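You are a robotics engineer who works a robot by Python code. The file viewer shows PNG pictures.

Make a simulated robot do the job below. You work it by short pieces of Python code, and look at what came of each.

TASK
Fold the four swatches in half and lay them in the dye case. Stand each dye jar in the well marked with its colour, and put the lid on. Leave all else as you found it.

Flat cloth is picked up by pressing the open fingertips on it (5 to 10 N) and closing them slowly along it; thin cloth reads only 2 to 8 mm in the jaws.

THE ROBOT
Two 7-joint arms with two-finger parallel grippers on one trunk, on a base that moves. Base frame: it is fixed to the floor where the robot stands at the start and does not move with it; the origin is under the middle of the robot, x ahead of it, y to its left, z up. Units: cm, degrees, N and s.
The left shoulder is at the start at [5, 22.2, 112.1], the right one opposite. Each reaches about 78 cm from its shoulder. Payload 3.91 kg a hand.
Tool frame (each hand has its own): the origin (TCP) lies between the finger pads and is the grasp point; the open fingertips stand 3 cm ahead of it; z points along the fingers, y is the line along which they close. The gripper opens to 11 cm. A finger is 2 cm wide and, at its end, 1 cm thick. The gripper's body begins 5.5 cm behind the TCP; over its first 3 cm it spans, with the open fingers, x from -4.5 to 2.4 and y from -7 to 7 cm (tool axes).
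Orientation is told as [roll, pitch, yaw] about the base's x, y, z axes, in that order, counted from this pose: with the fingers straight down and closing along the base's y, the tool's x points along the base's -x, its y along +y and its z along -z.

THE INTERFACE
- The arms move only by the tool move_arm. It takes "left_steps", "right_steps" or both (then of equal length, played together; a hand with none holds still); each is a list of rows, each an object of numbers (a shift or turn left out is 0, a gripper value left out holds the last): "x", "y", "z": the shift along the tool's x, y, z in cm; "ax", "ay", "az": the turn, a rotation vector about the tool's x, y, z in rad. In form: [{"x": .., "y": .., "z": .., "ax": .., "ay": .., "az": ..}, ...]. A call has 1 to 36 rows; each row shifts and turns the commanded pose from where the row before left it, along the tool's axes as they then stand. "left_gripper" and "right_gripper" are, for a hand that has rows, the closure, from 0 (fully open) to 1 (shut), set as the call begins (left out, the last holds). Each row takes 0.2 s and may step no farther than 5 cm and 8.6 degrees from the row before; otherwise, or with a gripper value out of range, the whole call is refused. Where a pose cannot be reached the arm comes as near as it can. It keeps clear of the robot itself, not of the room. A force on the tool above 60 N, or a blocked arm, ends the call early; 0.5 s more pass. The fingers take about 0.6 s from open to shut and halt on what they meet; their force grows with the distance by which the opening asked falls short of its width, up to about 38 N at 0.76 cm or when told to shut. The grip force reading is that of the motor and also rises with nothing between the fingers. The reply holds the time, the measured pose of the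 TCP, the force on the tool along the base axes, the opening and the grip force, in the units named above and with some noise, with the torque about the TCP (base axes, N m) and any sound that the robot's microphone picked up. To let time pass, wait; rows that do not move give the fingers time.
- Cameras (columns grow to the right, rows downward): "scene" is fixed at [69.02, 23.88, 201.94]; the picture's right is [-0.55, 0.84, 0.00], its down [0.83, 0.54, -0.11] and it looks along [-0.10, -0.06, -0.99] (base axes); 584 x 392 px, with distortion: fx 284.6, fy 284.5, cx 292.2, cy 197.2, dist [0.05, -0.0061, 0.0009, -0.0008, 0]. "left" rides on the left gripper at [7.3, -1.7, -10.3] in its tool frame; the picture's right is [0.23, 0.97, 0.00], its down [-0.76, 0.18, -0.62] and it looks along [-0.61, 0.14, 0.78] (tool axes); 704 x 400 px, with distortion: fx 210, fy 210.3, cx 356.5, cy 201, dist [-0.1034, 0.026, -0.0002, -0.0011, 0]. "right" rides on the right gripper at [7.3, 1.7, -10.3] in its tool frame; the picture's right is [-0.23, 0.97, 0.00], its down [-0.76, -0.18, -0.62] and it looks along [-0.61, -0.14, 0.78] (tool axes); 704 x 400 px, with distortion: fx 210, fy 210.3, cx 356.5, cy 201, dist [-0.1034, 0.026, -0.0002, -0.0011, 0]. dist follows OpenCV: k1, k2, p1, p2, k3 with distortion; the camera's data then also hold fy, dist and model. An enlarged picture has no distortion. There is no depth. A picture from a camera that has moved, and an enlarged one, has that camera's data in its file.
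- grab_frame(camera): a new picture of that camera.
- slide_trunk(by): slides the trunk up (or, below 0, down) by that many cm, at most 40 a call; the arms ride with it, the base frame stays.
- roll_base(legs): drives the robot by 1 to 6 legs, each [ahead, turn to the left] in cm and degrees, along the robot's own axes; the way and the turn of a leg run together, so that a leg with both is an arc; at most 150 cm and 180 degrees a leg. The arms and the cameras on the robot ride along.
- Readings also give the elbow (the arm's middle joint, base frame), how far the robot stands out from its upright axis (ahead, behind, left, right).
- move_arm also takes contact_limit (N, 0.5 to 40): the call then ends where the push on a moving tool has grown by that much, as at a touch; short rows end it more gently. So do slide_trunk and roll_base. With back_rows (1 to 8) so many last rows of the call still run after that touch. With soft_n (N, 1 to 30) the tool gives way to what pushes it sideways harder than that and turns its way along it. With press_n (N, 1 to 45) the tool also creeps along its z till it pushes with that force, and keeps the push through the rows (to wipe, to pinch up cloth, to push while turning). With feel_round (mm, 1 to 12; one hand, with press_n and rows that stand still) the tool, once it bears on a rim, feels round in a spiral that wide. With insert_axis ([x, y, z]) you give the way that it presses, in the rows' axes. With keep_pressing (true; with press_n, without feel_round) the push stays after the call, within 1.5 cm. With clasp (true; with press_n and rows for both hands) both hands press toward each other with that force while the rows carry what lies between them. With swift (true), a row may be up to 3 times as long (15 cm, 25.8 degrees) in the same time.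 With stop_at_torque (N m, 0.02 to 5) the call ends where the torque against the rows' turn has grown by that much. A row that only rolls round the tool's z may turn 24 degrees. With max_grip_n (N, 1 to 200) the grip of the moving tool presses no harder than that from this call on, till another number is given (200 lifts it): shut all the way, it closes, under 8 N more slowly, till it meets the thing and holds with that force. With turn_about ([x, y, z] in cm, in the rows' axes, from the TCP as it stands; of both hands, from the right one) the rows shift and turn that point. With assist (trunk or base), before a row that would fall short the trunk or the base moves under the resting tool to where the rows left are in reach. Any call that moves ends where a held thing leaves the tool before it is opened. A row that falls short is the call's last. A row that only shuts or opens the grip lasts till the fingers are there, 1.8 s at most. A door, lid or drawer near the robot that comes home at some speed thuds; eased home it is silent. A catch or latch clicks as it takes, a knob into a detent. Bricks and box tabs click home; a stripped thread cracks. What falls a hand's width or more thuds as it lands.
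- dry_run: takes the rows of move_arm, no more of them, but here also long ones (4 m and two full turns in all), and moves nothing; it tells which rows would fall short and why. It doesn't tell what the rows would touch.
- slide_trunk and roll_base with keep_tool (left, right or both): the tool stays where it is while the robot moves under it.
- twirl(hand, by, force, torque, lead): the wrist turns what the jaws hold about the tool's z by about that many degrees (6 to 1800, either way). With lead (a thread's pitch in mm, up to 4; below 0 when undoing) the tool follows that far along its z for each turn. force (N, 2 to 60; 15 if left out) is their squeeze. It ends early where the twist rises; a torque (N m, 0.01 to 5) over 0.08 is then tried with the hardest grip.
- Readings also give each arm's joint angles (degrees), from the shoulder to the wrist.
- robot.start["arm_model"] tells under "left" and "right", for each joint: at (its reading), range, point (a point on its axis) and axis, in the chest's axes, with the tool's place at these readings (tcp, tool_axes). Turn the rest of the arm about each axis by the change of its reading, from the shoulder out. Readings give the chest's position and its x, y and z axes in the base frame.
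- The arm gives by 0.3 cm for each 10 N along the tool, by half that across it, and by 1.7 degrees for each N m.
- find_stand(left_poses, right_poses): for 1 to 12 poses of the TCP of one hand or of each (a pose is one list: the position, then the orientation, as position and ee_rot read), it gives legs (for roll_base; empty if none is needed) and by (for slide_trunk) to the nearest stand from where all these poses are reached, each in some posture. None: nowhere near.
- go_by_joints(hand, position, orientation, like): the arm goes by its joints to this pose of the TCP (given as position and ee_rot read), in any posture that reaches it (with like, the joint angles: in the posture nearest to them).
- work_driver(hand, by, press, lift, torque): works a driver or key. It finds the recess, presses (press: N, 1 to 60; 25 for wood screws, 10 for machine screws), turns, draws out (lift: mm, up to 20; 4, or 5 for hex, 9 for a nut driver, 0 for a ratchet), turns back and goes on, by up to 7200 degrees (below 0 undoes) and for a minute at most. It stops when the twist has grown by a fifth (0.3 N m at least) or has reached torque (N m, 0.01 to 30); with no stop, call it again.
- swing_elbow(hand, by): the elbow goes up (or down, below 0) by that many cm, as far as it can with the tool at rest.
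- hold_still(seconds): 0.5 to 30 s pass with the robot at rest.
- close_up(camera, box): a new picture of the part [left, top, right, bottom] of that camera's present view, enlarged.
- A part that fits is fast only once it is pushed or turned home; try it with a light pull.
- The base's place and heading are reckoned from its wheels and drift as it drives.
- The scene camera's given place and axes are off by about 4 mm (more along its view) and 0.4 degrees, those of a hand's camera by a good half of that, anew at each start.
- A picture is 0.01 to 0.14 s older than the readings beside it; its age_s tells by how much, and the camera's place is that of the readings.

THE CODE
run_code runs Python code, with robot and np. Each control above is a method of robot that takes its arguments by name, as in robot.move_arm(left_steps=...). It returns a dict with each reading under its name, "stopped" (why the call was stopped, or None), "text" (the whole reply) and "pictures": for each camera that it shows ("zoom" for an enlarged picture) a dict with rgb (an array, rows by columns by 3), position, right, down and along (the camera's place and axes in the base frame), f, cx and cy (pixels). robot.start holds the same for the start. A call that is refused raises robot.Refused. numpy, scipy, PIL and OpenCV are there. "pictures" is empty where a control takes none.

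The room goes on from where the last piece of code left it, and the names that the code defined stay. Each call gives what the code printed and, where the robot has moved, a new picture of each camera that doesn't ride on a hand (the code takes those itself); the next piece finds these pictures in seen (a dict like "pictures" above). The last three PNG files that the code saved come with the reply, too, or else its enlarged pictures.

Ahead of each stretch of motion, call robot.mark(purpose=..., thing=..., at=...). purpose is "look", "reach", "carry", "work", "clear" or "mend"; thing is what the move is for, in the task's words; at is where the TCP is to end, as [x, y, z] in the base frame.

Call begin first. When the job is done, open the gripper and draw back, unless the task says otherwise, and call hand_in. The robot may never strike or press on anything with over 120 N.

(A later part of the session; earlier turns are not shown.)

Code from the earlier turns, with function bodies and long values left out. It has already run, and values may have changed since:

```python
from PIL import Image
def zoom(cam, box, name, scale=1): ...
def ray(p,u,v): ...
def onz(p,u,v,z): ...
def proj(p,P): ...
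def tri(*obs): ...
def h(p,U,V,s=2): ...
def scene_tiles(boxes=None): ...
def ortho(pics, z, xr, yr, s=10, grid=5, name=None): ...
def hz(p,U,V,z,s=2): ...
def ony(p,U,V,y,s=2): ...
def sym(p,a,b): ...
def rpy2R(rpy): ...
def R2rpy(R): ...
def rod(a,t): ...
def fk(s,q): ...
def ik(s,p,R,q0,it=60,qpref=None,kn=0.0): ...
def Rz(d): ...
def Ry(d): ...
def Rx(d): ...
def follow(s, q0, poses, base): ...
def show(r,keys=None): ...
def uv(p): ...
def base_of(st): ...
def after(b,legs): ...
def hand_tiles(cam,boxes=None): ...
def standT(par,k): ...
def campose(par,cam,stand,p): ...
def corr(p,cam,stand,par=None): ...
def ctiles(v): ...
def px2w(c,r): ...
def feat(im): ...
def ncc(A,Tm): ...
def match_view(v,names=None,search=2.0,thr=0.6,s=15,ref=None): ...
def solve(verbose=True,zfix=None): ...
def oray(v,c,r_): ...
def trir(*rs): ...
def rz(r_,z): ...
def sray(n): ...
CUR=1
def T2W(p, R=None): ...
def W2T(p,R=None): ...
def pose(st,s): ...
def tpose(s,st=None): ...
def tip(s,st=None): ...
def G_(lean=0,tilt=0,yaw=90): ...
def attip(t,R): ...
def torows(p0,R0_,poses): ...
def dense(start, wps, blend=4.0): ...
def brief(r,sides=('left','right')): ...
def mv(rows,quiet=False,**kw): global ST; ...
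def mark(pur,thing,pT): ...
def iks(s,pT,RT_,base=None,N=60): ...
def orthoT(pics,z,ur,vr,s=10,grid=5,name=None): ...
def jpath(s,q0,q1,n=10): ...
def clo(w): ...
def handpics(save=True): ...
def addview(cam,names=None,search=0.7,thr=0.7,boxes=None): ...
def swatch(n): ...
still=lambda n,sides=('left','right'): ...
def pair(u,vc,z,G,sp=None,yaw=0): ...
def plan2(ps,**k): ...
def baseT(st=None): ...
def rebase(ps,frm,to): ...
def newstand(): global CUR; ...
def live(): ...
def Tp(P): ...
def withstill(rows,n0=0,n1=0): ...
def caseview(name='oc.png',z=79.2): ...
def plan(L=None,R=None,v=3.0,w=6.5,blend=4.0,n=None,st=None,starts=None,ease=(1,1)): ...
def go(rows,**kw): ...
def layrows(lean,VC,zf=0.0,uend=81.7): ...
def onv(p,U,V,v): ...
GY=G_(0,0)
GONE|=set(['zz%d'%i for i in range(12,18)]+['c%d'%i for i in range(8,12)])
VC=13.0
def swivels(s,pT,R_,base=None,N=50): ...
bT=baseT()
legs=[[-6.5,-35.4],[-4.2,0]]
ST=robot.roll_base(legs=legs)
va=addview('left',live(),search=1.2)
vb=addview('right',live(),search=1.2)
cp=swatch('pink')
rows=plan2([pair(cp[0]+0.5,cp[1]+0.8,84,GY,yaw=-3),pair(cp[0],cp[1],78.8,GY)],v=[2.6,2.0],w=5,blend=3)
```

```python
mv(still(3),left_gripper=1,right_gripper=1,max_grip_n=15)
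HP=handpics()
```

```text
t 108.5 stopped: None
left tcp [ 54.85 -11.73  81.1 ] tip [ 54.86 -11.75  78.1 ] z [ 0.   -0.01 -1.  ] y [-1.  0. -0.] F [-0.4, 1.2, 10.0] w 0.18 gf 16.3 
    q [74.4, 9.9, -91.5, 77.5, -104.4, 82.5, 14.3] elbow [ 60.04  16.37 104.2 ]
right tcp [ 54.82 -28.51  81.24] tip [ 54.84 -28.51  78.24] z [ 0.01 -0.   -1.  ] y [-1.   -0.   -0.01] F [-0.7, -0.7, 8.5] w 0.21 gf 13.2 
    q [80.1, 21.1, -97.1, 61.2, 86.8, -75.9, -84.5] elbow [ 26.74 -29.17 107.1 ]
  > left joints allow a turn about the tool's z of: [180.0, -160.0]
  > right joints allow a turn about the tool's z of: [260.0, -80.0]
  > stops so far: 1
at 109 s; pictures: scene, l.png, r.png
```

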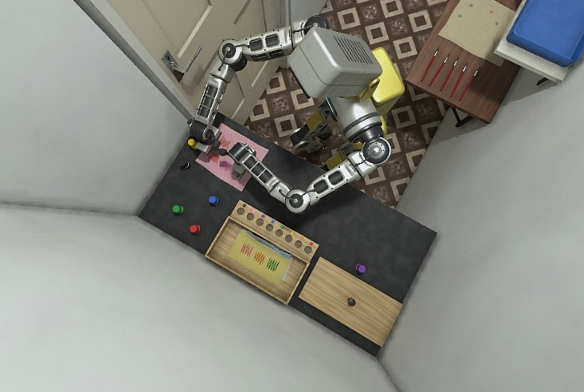

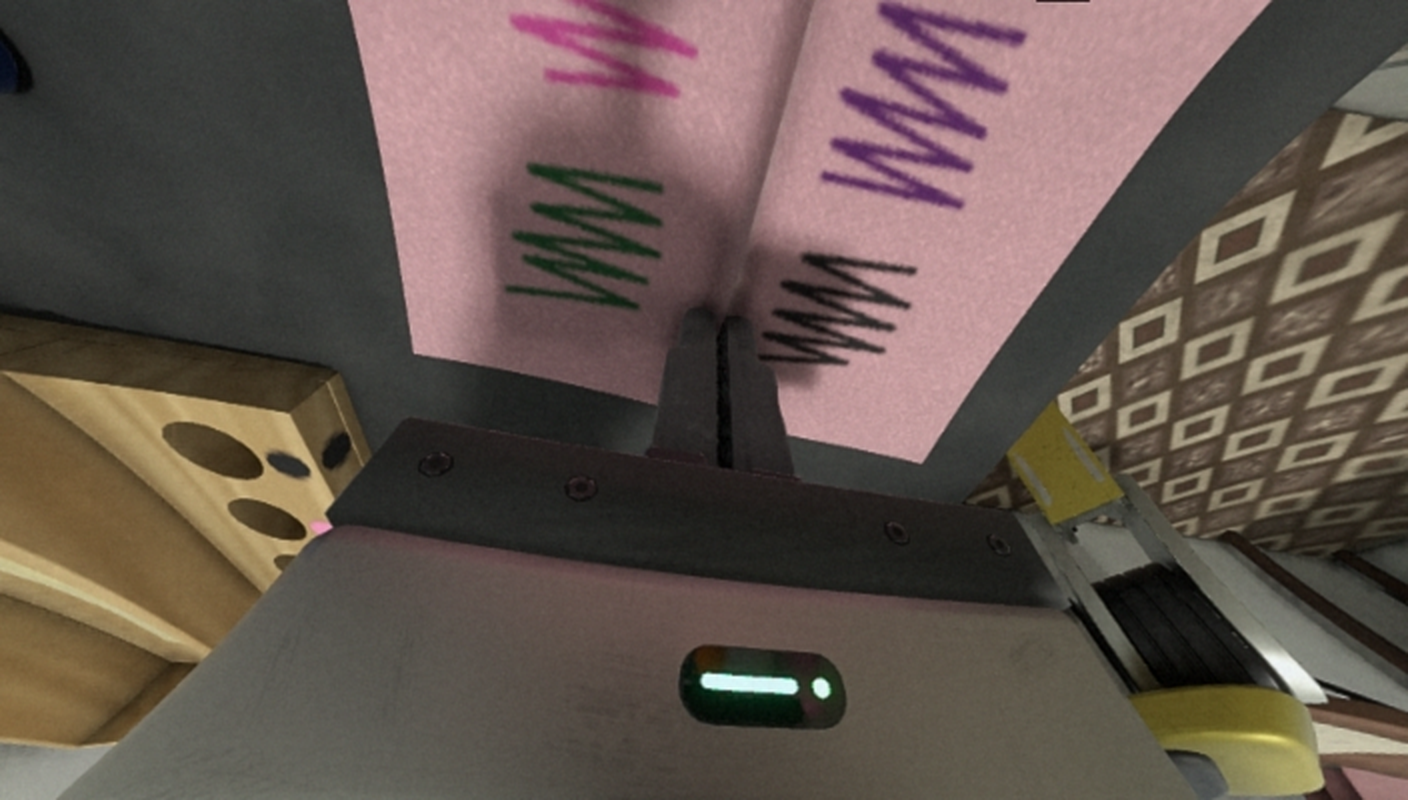

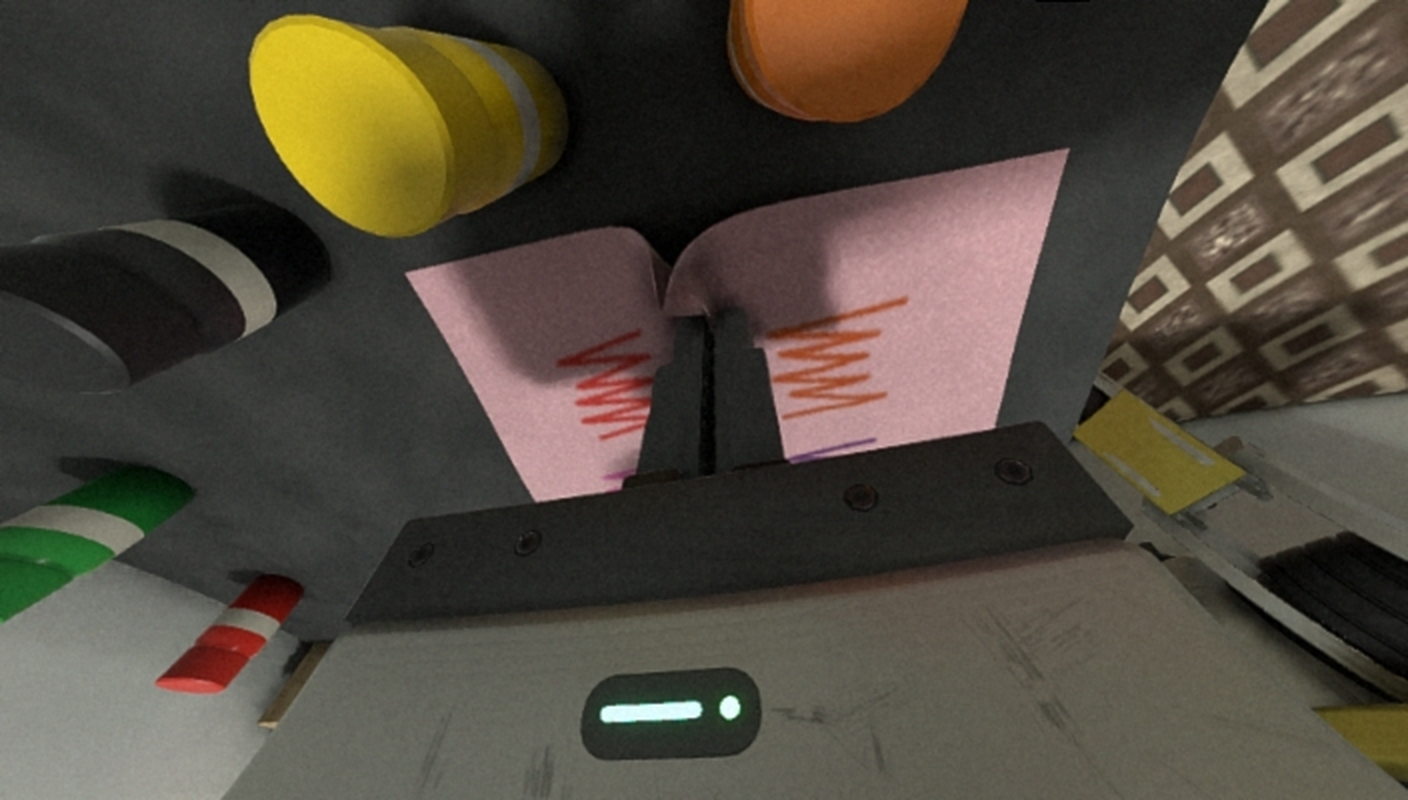

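```python
GONE|=set(['zz%d'%i for i in range(18,24)]+['c%d'%i for i in range(12,16)])
bT=baseT(); legs=[[0,round(3-bT[2],1)],[9.4,-3]]; eT=after(bT,legs); print(eT)
mark('work','pink swatch',pair(cp[0],cp[1],92,GY)[0][0])
go(plan2([pair(cp[0],cp[1]+0.3,87,GY),pair(55.3,cp[1]+1.5,94,GY)],v=1.9,blend=3,ease=(1,0)))
assert min(ST['left_grip_width'],ST['right_grip_width'])>0.1
HP=handpics()
fin=rebase(pair(85.5,13,99.5,G_(0,22)),eT,bT)
mid=pair(58.5,-19,98.8,G_(0,9),yaw=-14)
rows=plan2([mid,fin],v=2.2,w=4,blend=3)
print(robot.dry_run(**rows)['text'])
```

```text
[27.29 15.62  0.02]
t 111.0 stopped: None
left tcp [ 55.37 -10.18  96.58] tip [ 55.36 -10.18  93.58] z [-0.  0. -1.] y [-1.  0.  0.] F [-1.7, -2.7, -0.2] w 0.18 gf 16.2 
    q [88.5, 14.0, -81.7, 85.8, -91.8, 97.8, 17.1] elbow [ 61.92  17.67 111.7 ]
right tcp [ 55.49 -27.1   96.5 ] tip [ 55.47 -27.09  93.5 ] z [-0.01  0.   -1.  ] y [-1.   -0.    0.01] F [-0.4, 1.4, -0.5] w 0.21 gf 12.8 
    q [94.3, 21.6, -91.0, 65.9, 93.7, -92.5, -81.4] elbow [ 26.82 -29.58 114.3 ]
  > left joints allow a turn about the tool's z of: [180.0, -150.0]
  > right joints allow a turn about the tool's z of: [250.0, -90.0]
  > stops so far: 1
every row is in reach
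at 112 s; pictures: scene, l.png, r.png
```

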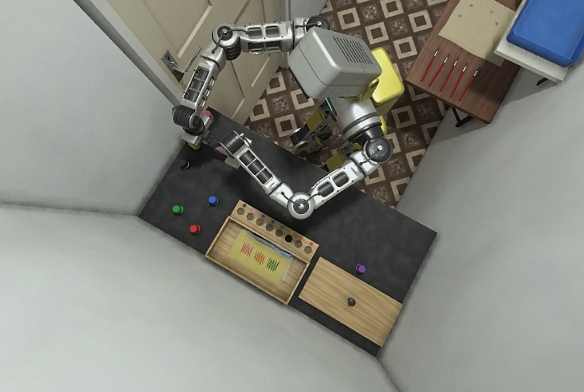

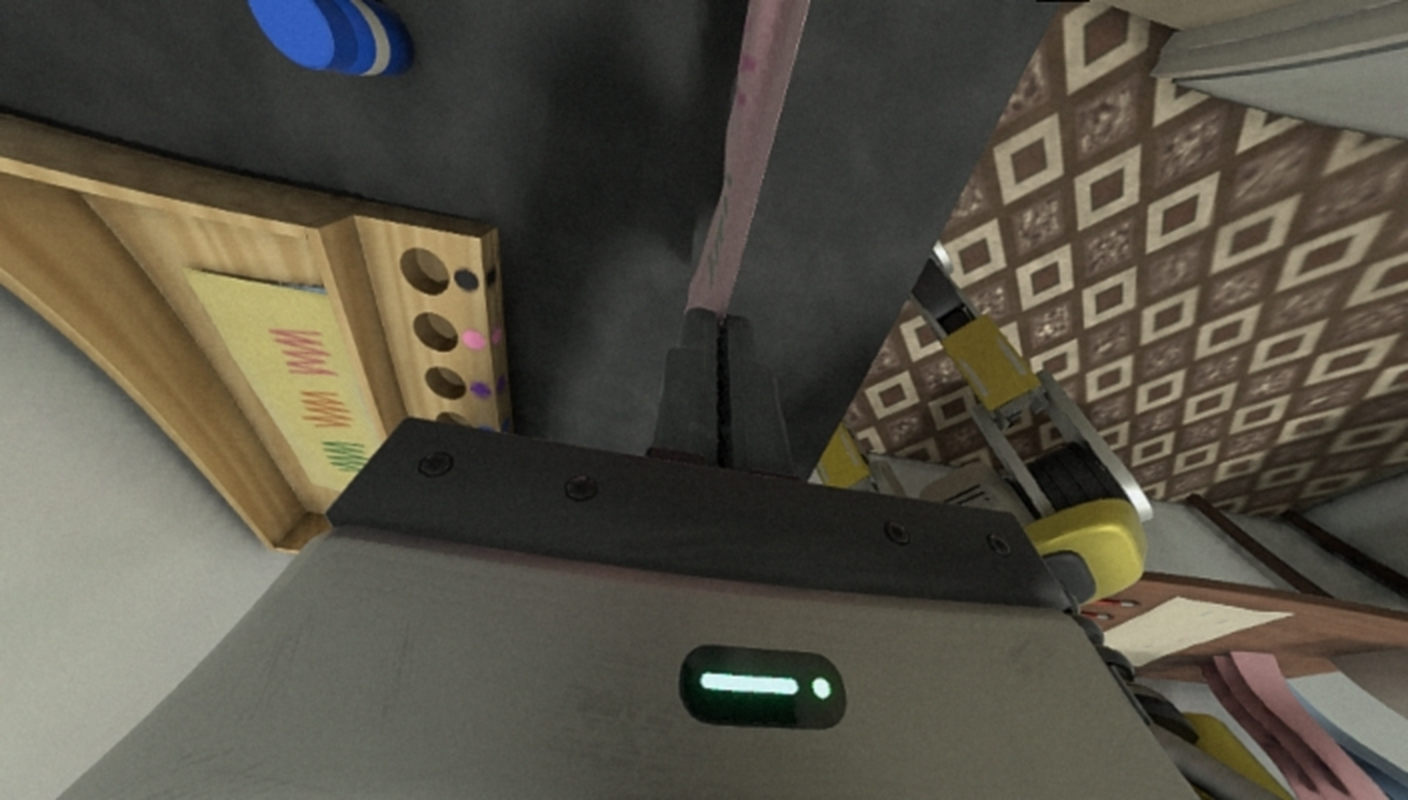

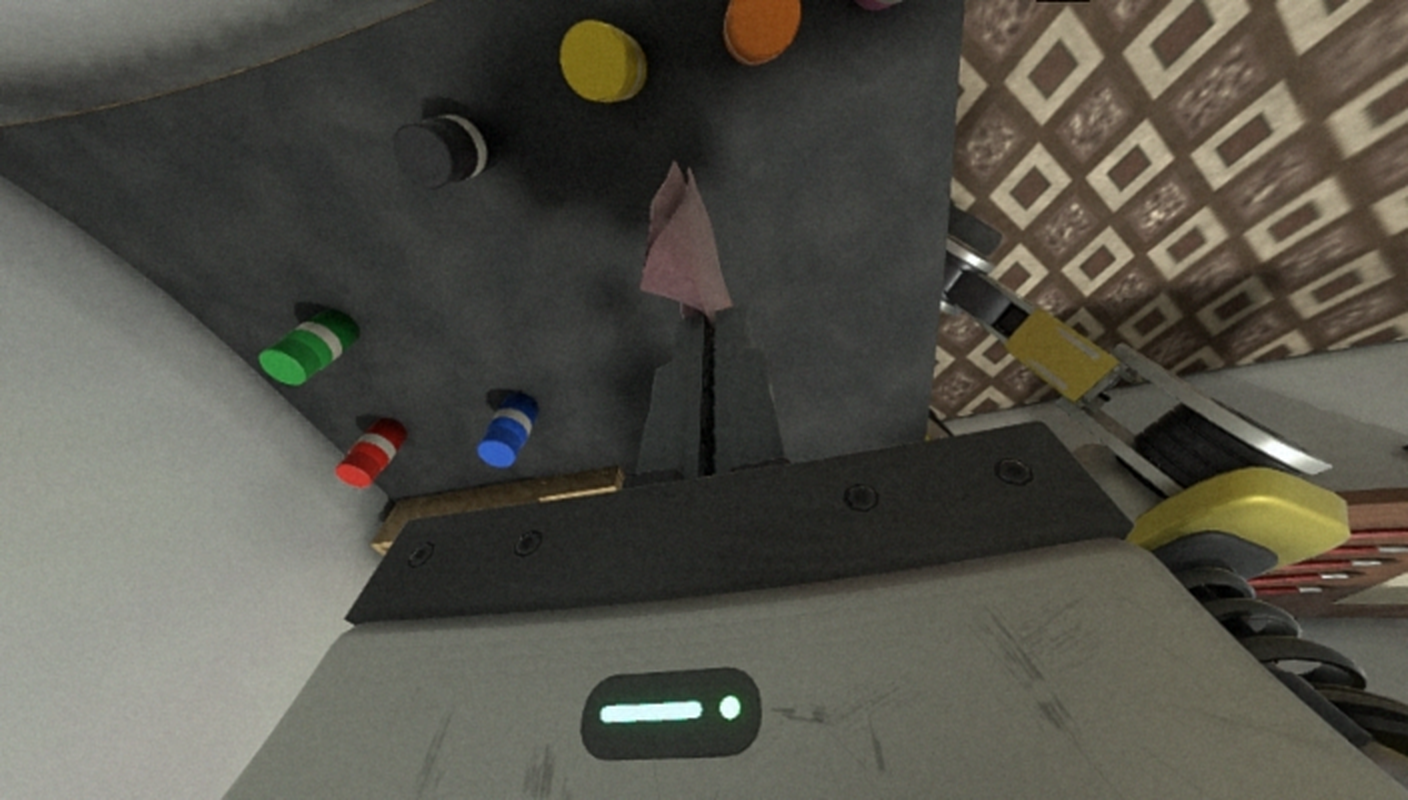

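```python
JR3=dict(cam='right',stand=CUR,tiles=hand_tiles('right'))
Rb=zoom('right',[290,60,400,180],'ra.png',2)
mark('carry','pink swatch',pair(82,13,81,GY)[0][0])
go(rows)
ST=robot.roll_base(legs=[[float(a) for a in l] for l in legs])
brief(ST); print(baseT())
newstand()
va=addview('left',live(),search=1.2); vb=addview('right',live(),search=1.2); solve(False)
for v in (va,vb): v['obs']=match_view(v,live(),search=0.5,thr=0.7)
solve(); print(baseT(),tip('left'),tip('right'))
HP=handpics()
```

```text
t 115.0 stopped: None
left tcp [ 67.68 -13.17 102.17] tip [ 68.6  -13.83  99.39] z [ 0.31 -0.22 -0.93] y [-0.75  0.54 -0.38] F [-1.3, -1.0, 1.0] w 0.18 gf 15.8 
    q [95.8, 17.7, -84.4, 77.0, -105.2, 87.1, -31.3] elbow [ 62.53  19.53 115.4 ]
right tcp [ 57.89 -26.87 102.32] tip [ 58.8  -27.52  99.54] z [ 0.31 -0.22 -0.93] y [-0.76  0.54 -0.38] F [1.6, 0.3, -0.1] w 0.21 gf 12.7 
    q [100.3, 26.4, -90.8, 81.9, 80.3, -82.5, -34.0] elbow [ 24.54 -30.75 117.1 ]
  > left joints allow a turn about the tool's z of: [140.0, -210.0]
  > right joints allow a turn about the tool's z of: [210.0, -130.0]
  > stops so far: 1
t 118.3 stopped: None
left tcp [ 84.48  21.16 102.17] tip [85.6  21.15 99.39] z [ 0.37 -0.01 -0.93] y [-0.93  0.   -0.37] F [-0.4, -2.2, 0.0] w 0.18 gf 16.2 
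    q [95.8, 17.9, -84.2, 77.1, -105.1, 87.0, -31.3] elbow [ 61.3   44.85 115.4 ]
right tcp [ 84.48   4.26 102.25] tip [85.6   4.26 99.47] z [ 0.37 -0.   -0.93] y [-0.93  0.01 -0.37] F [1.3, 0.3, 0.0] w 0.21 gf 13.0 
    q [100.1, 26.4, -90.7, 81.8, 80.4, -82.6, -33.8] elbow [ 59.53 -18.26 117.1 ]
  > stops so far: 1
[27.52 15.51 -0.15]
left 2 mean shift [0.09 0.27]
right 2 mean shift [0.11 0.29]
[('left', 0, 18, 0.034, 0.075), ('right', 0, 8, 0.038, 0.06), ('left', 1, 18, 0.03, 0.053), ('right', 1, 24, 0.051, 0.143), ('left', 1, 5, 0.035, 0.048), ('right', 1, 19, 0.055, 0.089), ('left', 2, 6, 0.037, 0.066), ('right', 2, 11, 0.058, 0.108), ('left', 3, 3, 0.026, 0.044), ('right', 3, 6, 0.022, 0.046), ('left', 4, 2, 0.009, 0.011), ('right', 4, 2, 0.009, 0.011)]
{'scene': array([ 0.3 , -0.36, -0.74,  0.14, -0.08, -0.11]), 'left': array([-0.03,  0.08, -0.12,  0.04, -0.12, -0.1 ]), 'right': array([-0.02, -0.07,  0.25,  0.01, -0.15, -0.24]), 'stand': {0: array([0., 0., 0.]), 1: array([-0.29, -0.33, -0.26]), 2: array([-0.34, -0.15, -0.2 ]), 3: array([-0.15, -0.18,  0.22]), 4: array([-0.29, -0.26, -0.02])}, 'z': {'table': np.float64(78.27546252808759), 'rack': np.float64(81.02286627240785)}}
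sd {'scene': array([0.24, 0.3 , 0.18, 0.13, 0.1 , 0.05]), 'left': array([0.06, 0.12, 0.12, 0.1 , 0.06, 0.05]), 'right': array([0.06, 0.13, 0.11, 0.08, 0.06, 0.05]), 'stand': {0: array([0., 0., 0.]), 1: array([0.04, 0.06, 0.06]), 2: array([0.09, 0.11, 0.12]), 3: array([0.08, 0.09, 0.12]), 4: array([0.1 , 0.26, 0.3 ])}, 'z': {'table': np.float64(0.15950188896915884), 'rack': np.float64(0.16308812389604316)}}
[27.4  15.42 -0.38] [85.51 20.81 99.39] [85.43  3.93 99.47]
at 120 s; pictures: scene, ra.png, l.png, r.png
```

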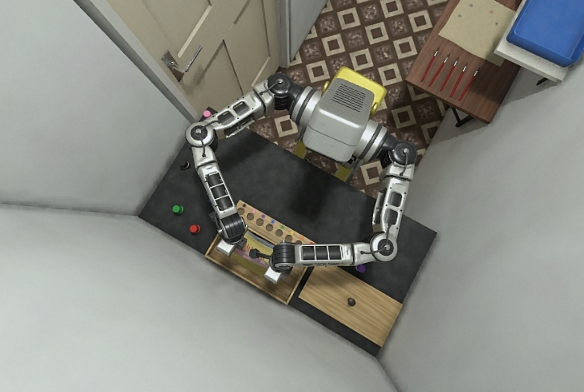

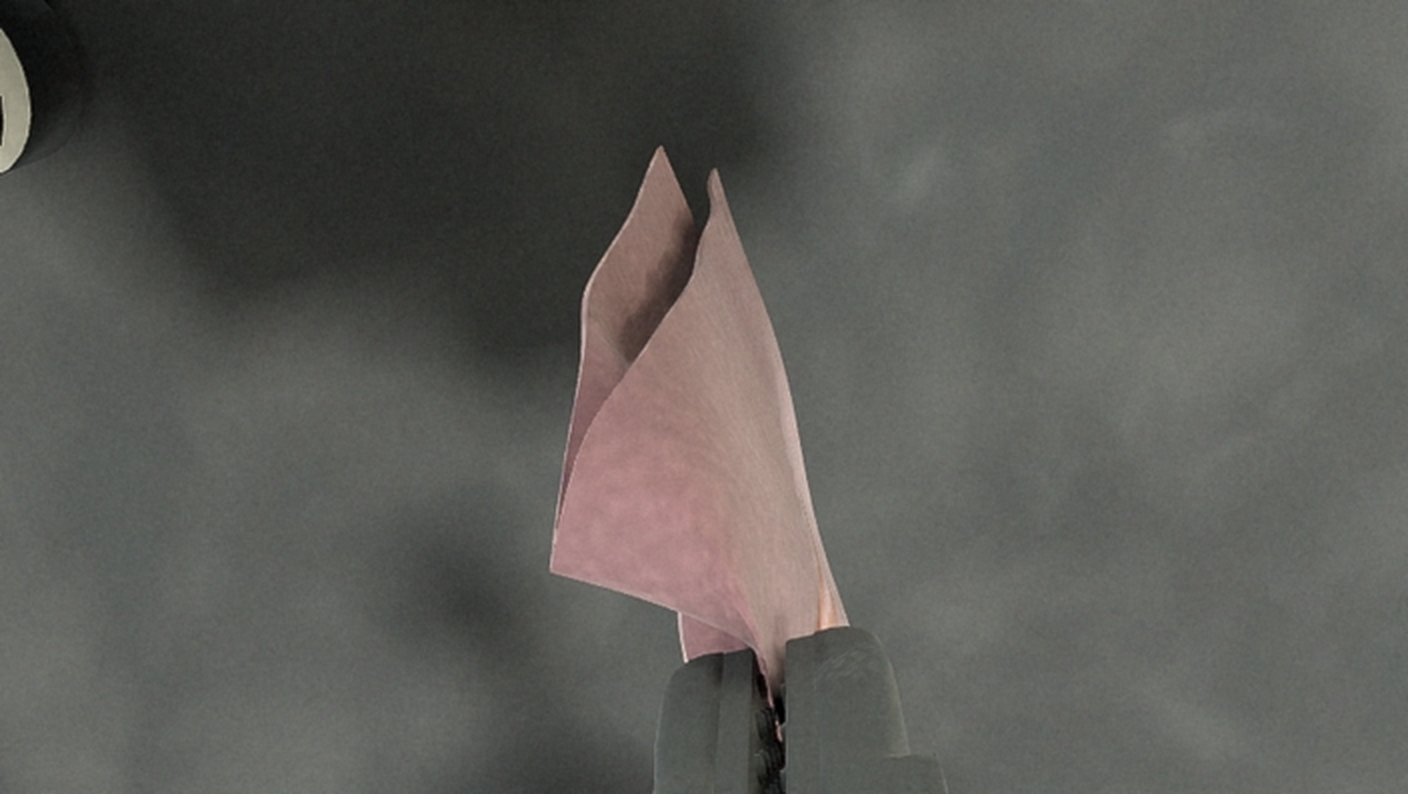

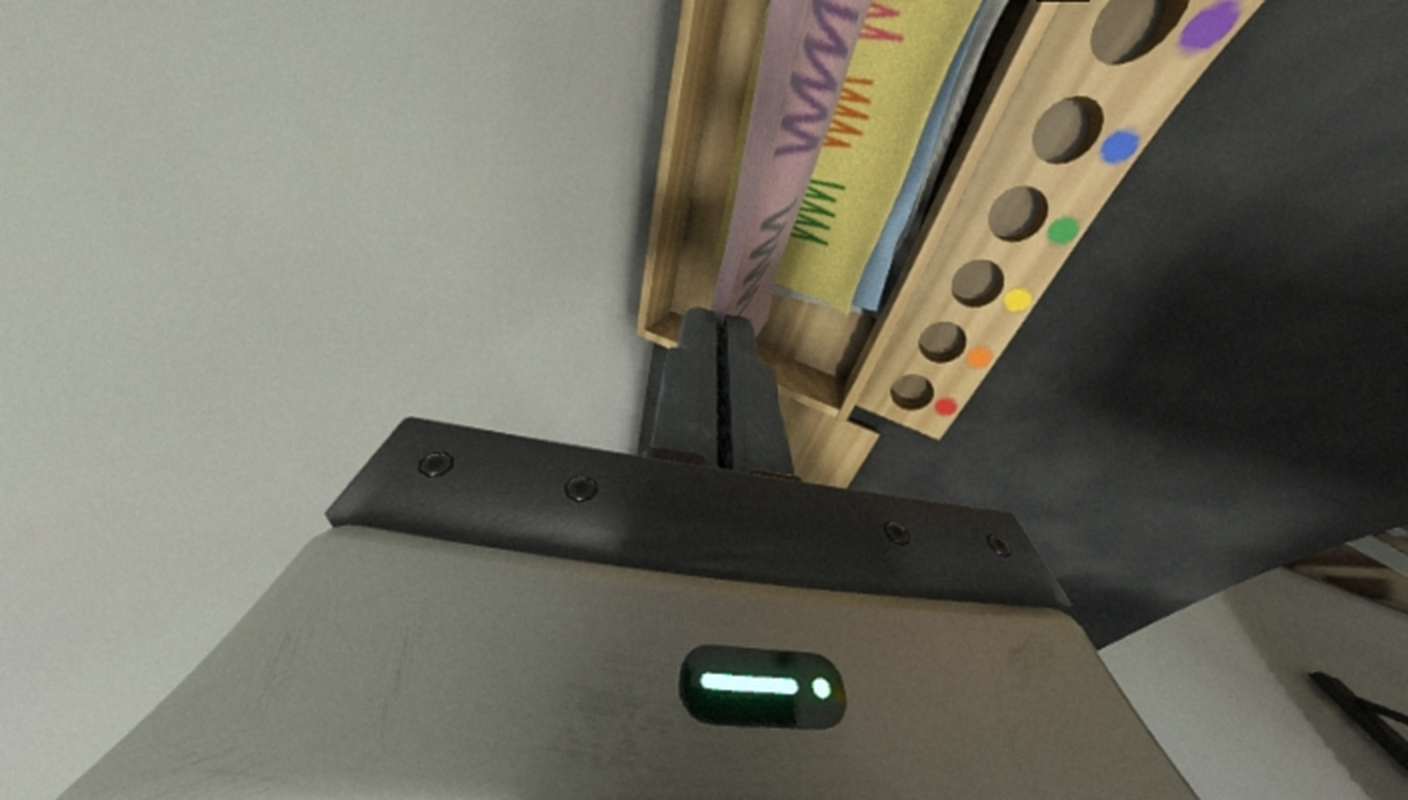

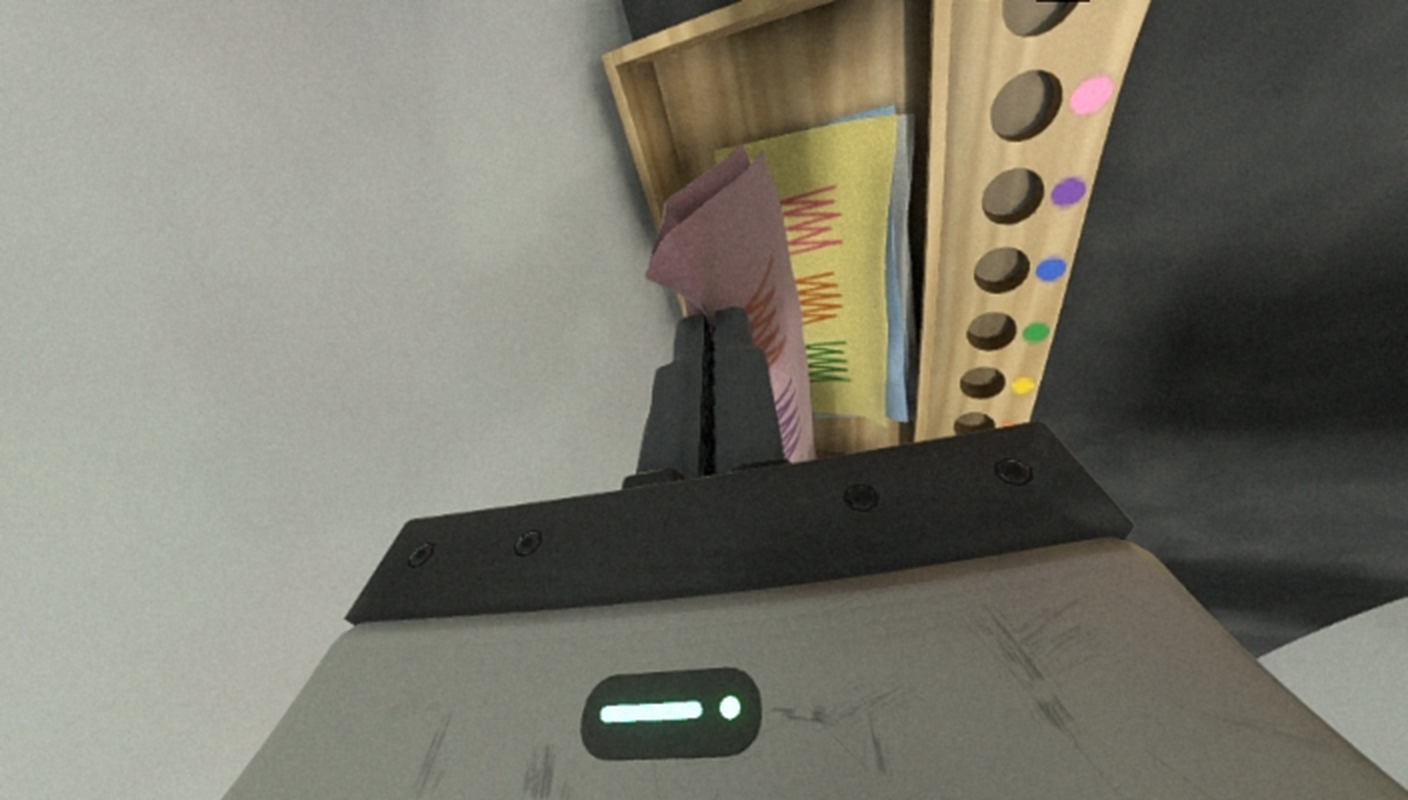

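```python
VC=13.0
go(plan2([pair(90.3,VC,95.0,G_(0,27)),pair(93.7,VC,92.8,G_(0,29))],v=[1.6,1.1],w=3,blend=2.5))
Image.fromarray(robot.grab_frame(camera='right')['pictures']['right']['rgb']).resize((1408,800),Image.LANCZOS).save('ra.png')
go(layrows(0,VC,zf=0.7,uend=81.9))
HP=handpics()
```

```text
t 122.9 stopped: None
left tcp [92.25 21.44 95.47] tip [93.7  21.43 92.85] z [ 0.48 -0.   -0.87] y [-0.87  0.   -0.48] F [-0.1, -1.5, -0.3] w 0.18 gf 16.7 
    q [89.0, 11.4, -88.4, 58.6, -113.8, 71.6, -39.0] elbow [ 62.1   41.36 111.8 ]
right tcp [92.28  4.6  95.44] tip [93.73  4.61 92.82] z [ 0.48  0.   -0.87] y [-0.87 -0.   -0.48] F [2.3, 0.7, 0.4] w 0.21 gf 12.5 
    q [91.3, 17.7, -92.9, 62.7, 70.8, -68.2, -41.2] elbow [ 61.14 -14.19 112.8 ]
  > left joints allow a turn about the tool's z of: [130.0, -230.0]
  > right joints allow a turn about the tool's z of: [220.0, -130.0]
  > stops so far: 1
t 127.1 stopped: None
left tcp [81.85 21.44 84.57] tip [81.91 21.44 81.57] z [ 0.02 -0.   -1.  ] y [-1.    0.   -0.02] F [-0.2, -2.6, 0.5] w 0.18 gf 16.1 
    q [79.3, 12.8, -88.7, 62.1, -99.7, 83.4, -40.1] elbow [ 61.54  42.1  106.8 ]
right tcp [81.79  4.57 84.64] tip [81.85  4.58 81.64] z [ 0.02  0.   -1.  ] y [-1.    0.   -0.02] F [1.5, 1.2, -0.2] w 0.21 gf 13.2 
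    q [82.9, 19.3, -95.2, 66.5, 86.0, -79.6, -42.4] elbow [ 60.69 -14.96 108.5 ]
  > left joints allow a turn about the tool's z of: [130.0, -210.0]
  > right joints allow a turn about the tool's z of: [210.0, -130.0]
  > stops so far: 1
at 127 s; pictures: scene, ra.png, l.png, r.png
```

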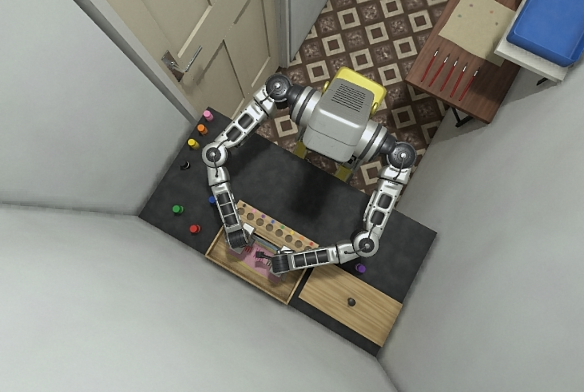

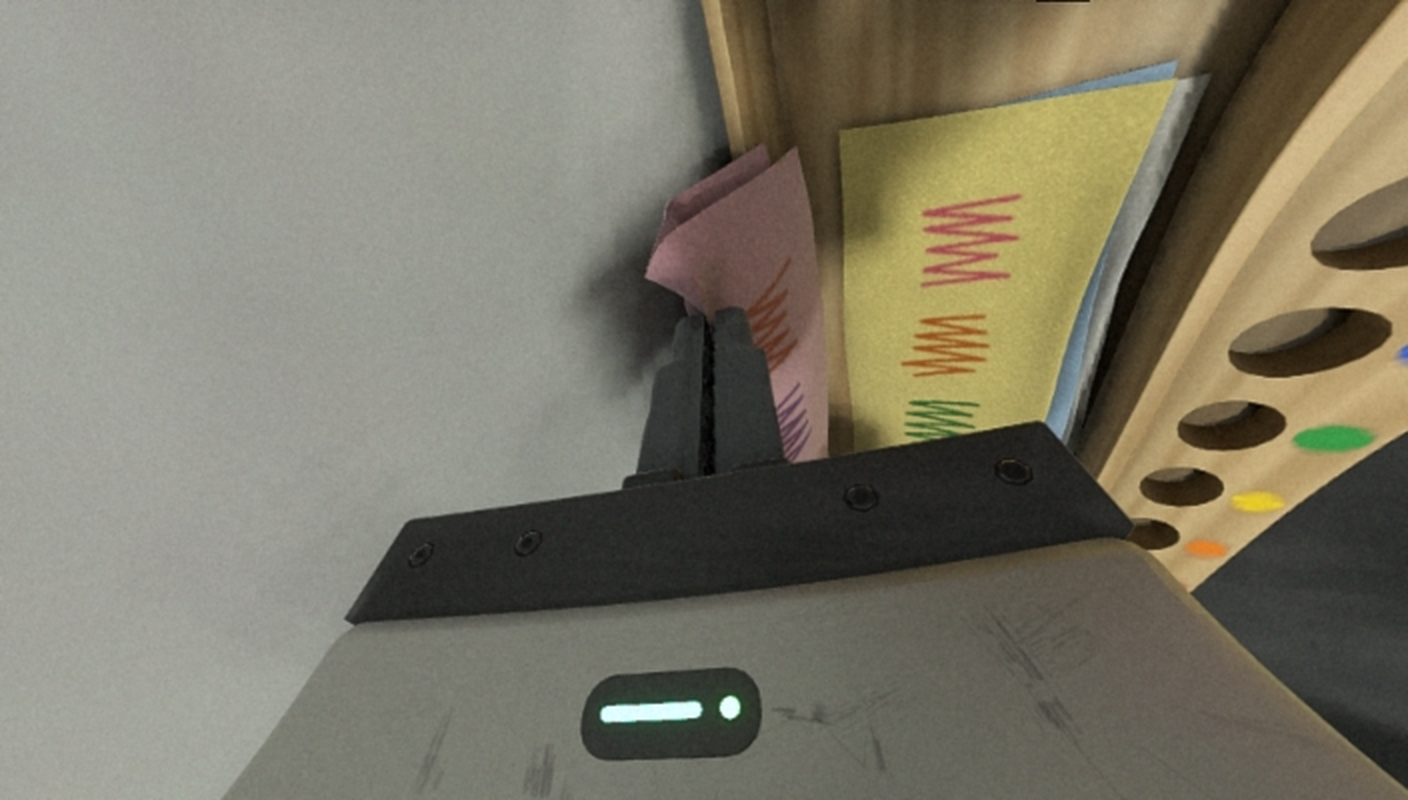

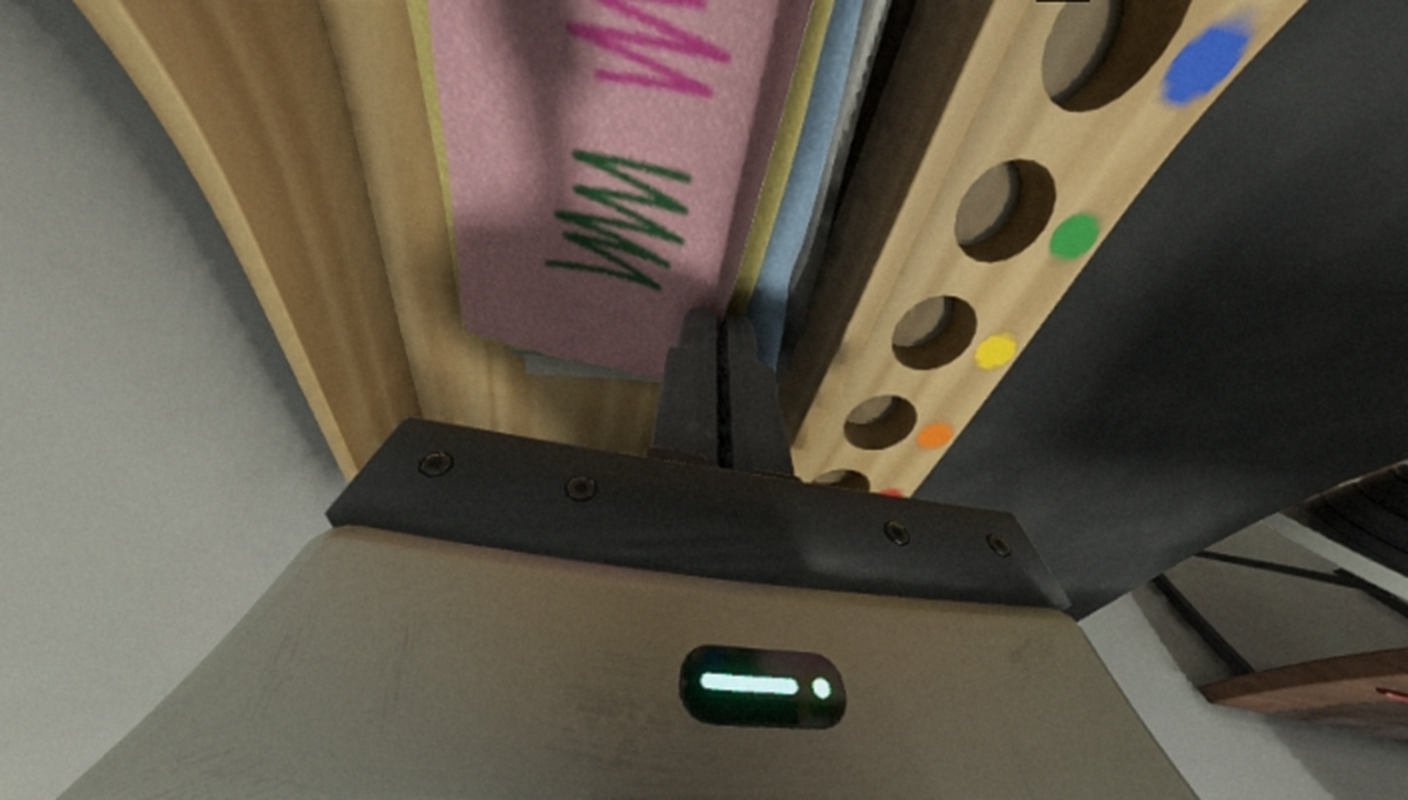

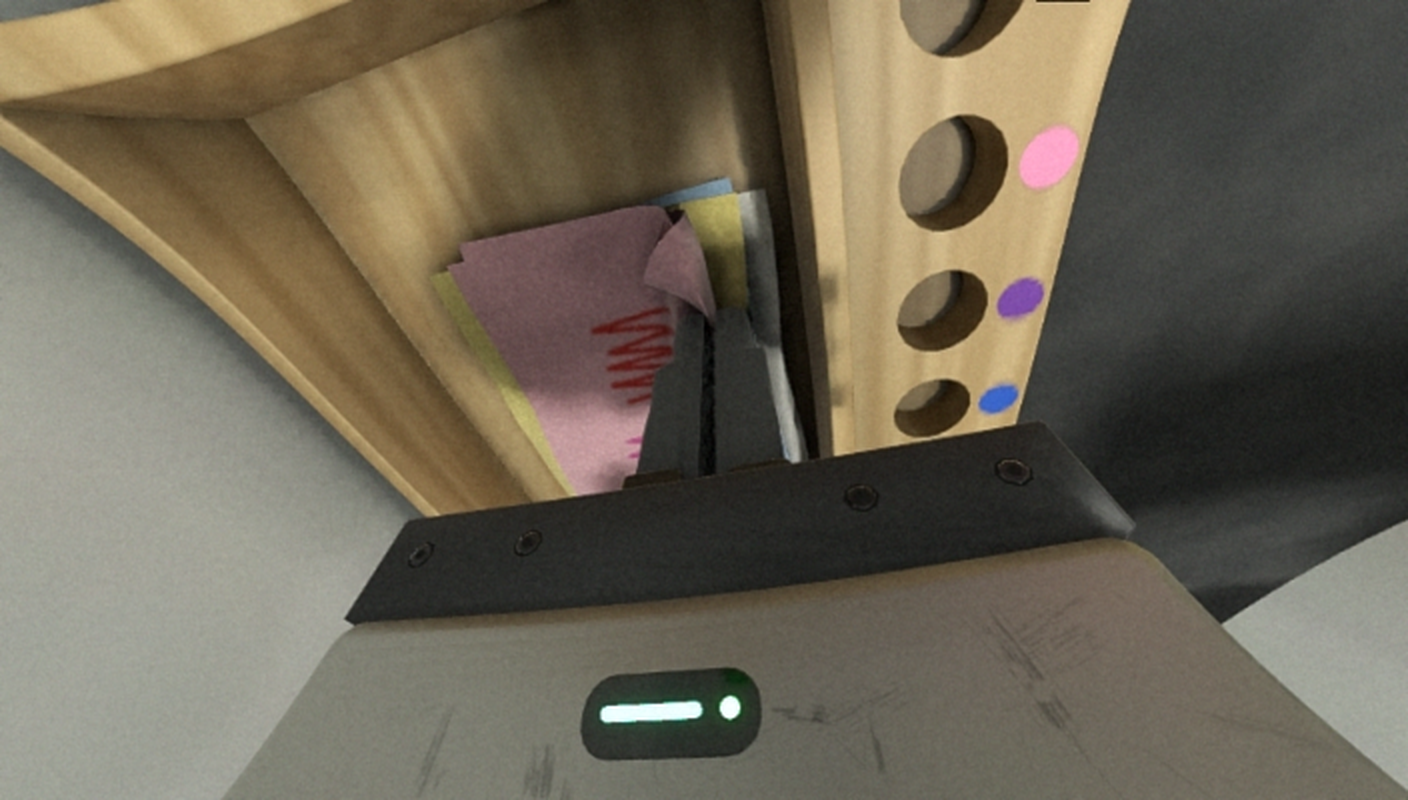

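```python
mark('clear','pink swatch',pair(79,VC,89,GY)[0][0])
rows=plan2([pair(81.1,VC,83.2,GY),pair(81.1,VC,85.4,GY),pair(78.5,VC,89,GY)],v=[1.0,1.8,2.2],blend=1.0)
go(withstill(rows,2),left_gripper=clo(1.3),right_gripper=clo(1.3))
HP=handpics()
_=caseview()
```

```text
t 129.6 stopped: None
left tcp [78.49 21.5  92.  ] tip [78.49 21.51 89.  ] z [-0.  0. -1.] y [-1.   -0.01  0.  ] F [-0.7, -1.3, -1.0] w 1.29 gf 0.0 
    q [85.5, 18.0, -85.4, 75.5, -94.9, 92.2, -32.1] elbow [ 61.4   44.71 110.2 ]
right tcp [78.55  4.54 91.96] tip [78.54  4.53 88.96] z [-0. -0. -1.] y [-1.  0.  0.] F [0.9, -0.8, -0.6] w 1.29 gf 0.1 
    q [89.1, 24.5, -91.1, 78.9, 89.5, -88.6, -35.8] elbow [ 60.12 -17.53 111.8 ]
  > left joints allow a turn about the tool's z of: [140.0, -200.0]
  > right joints allow a turn about the tool's z of: [200.0, -130.0]
  > stops so far: 1
at 130 s; pictures: scene, l.png, r.png, oc.png
```

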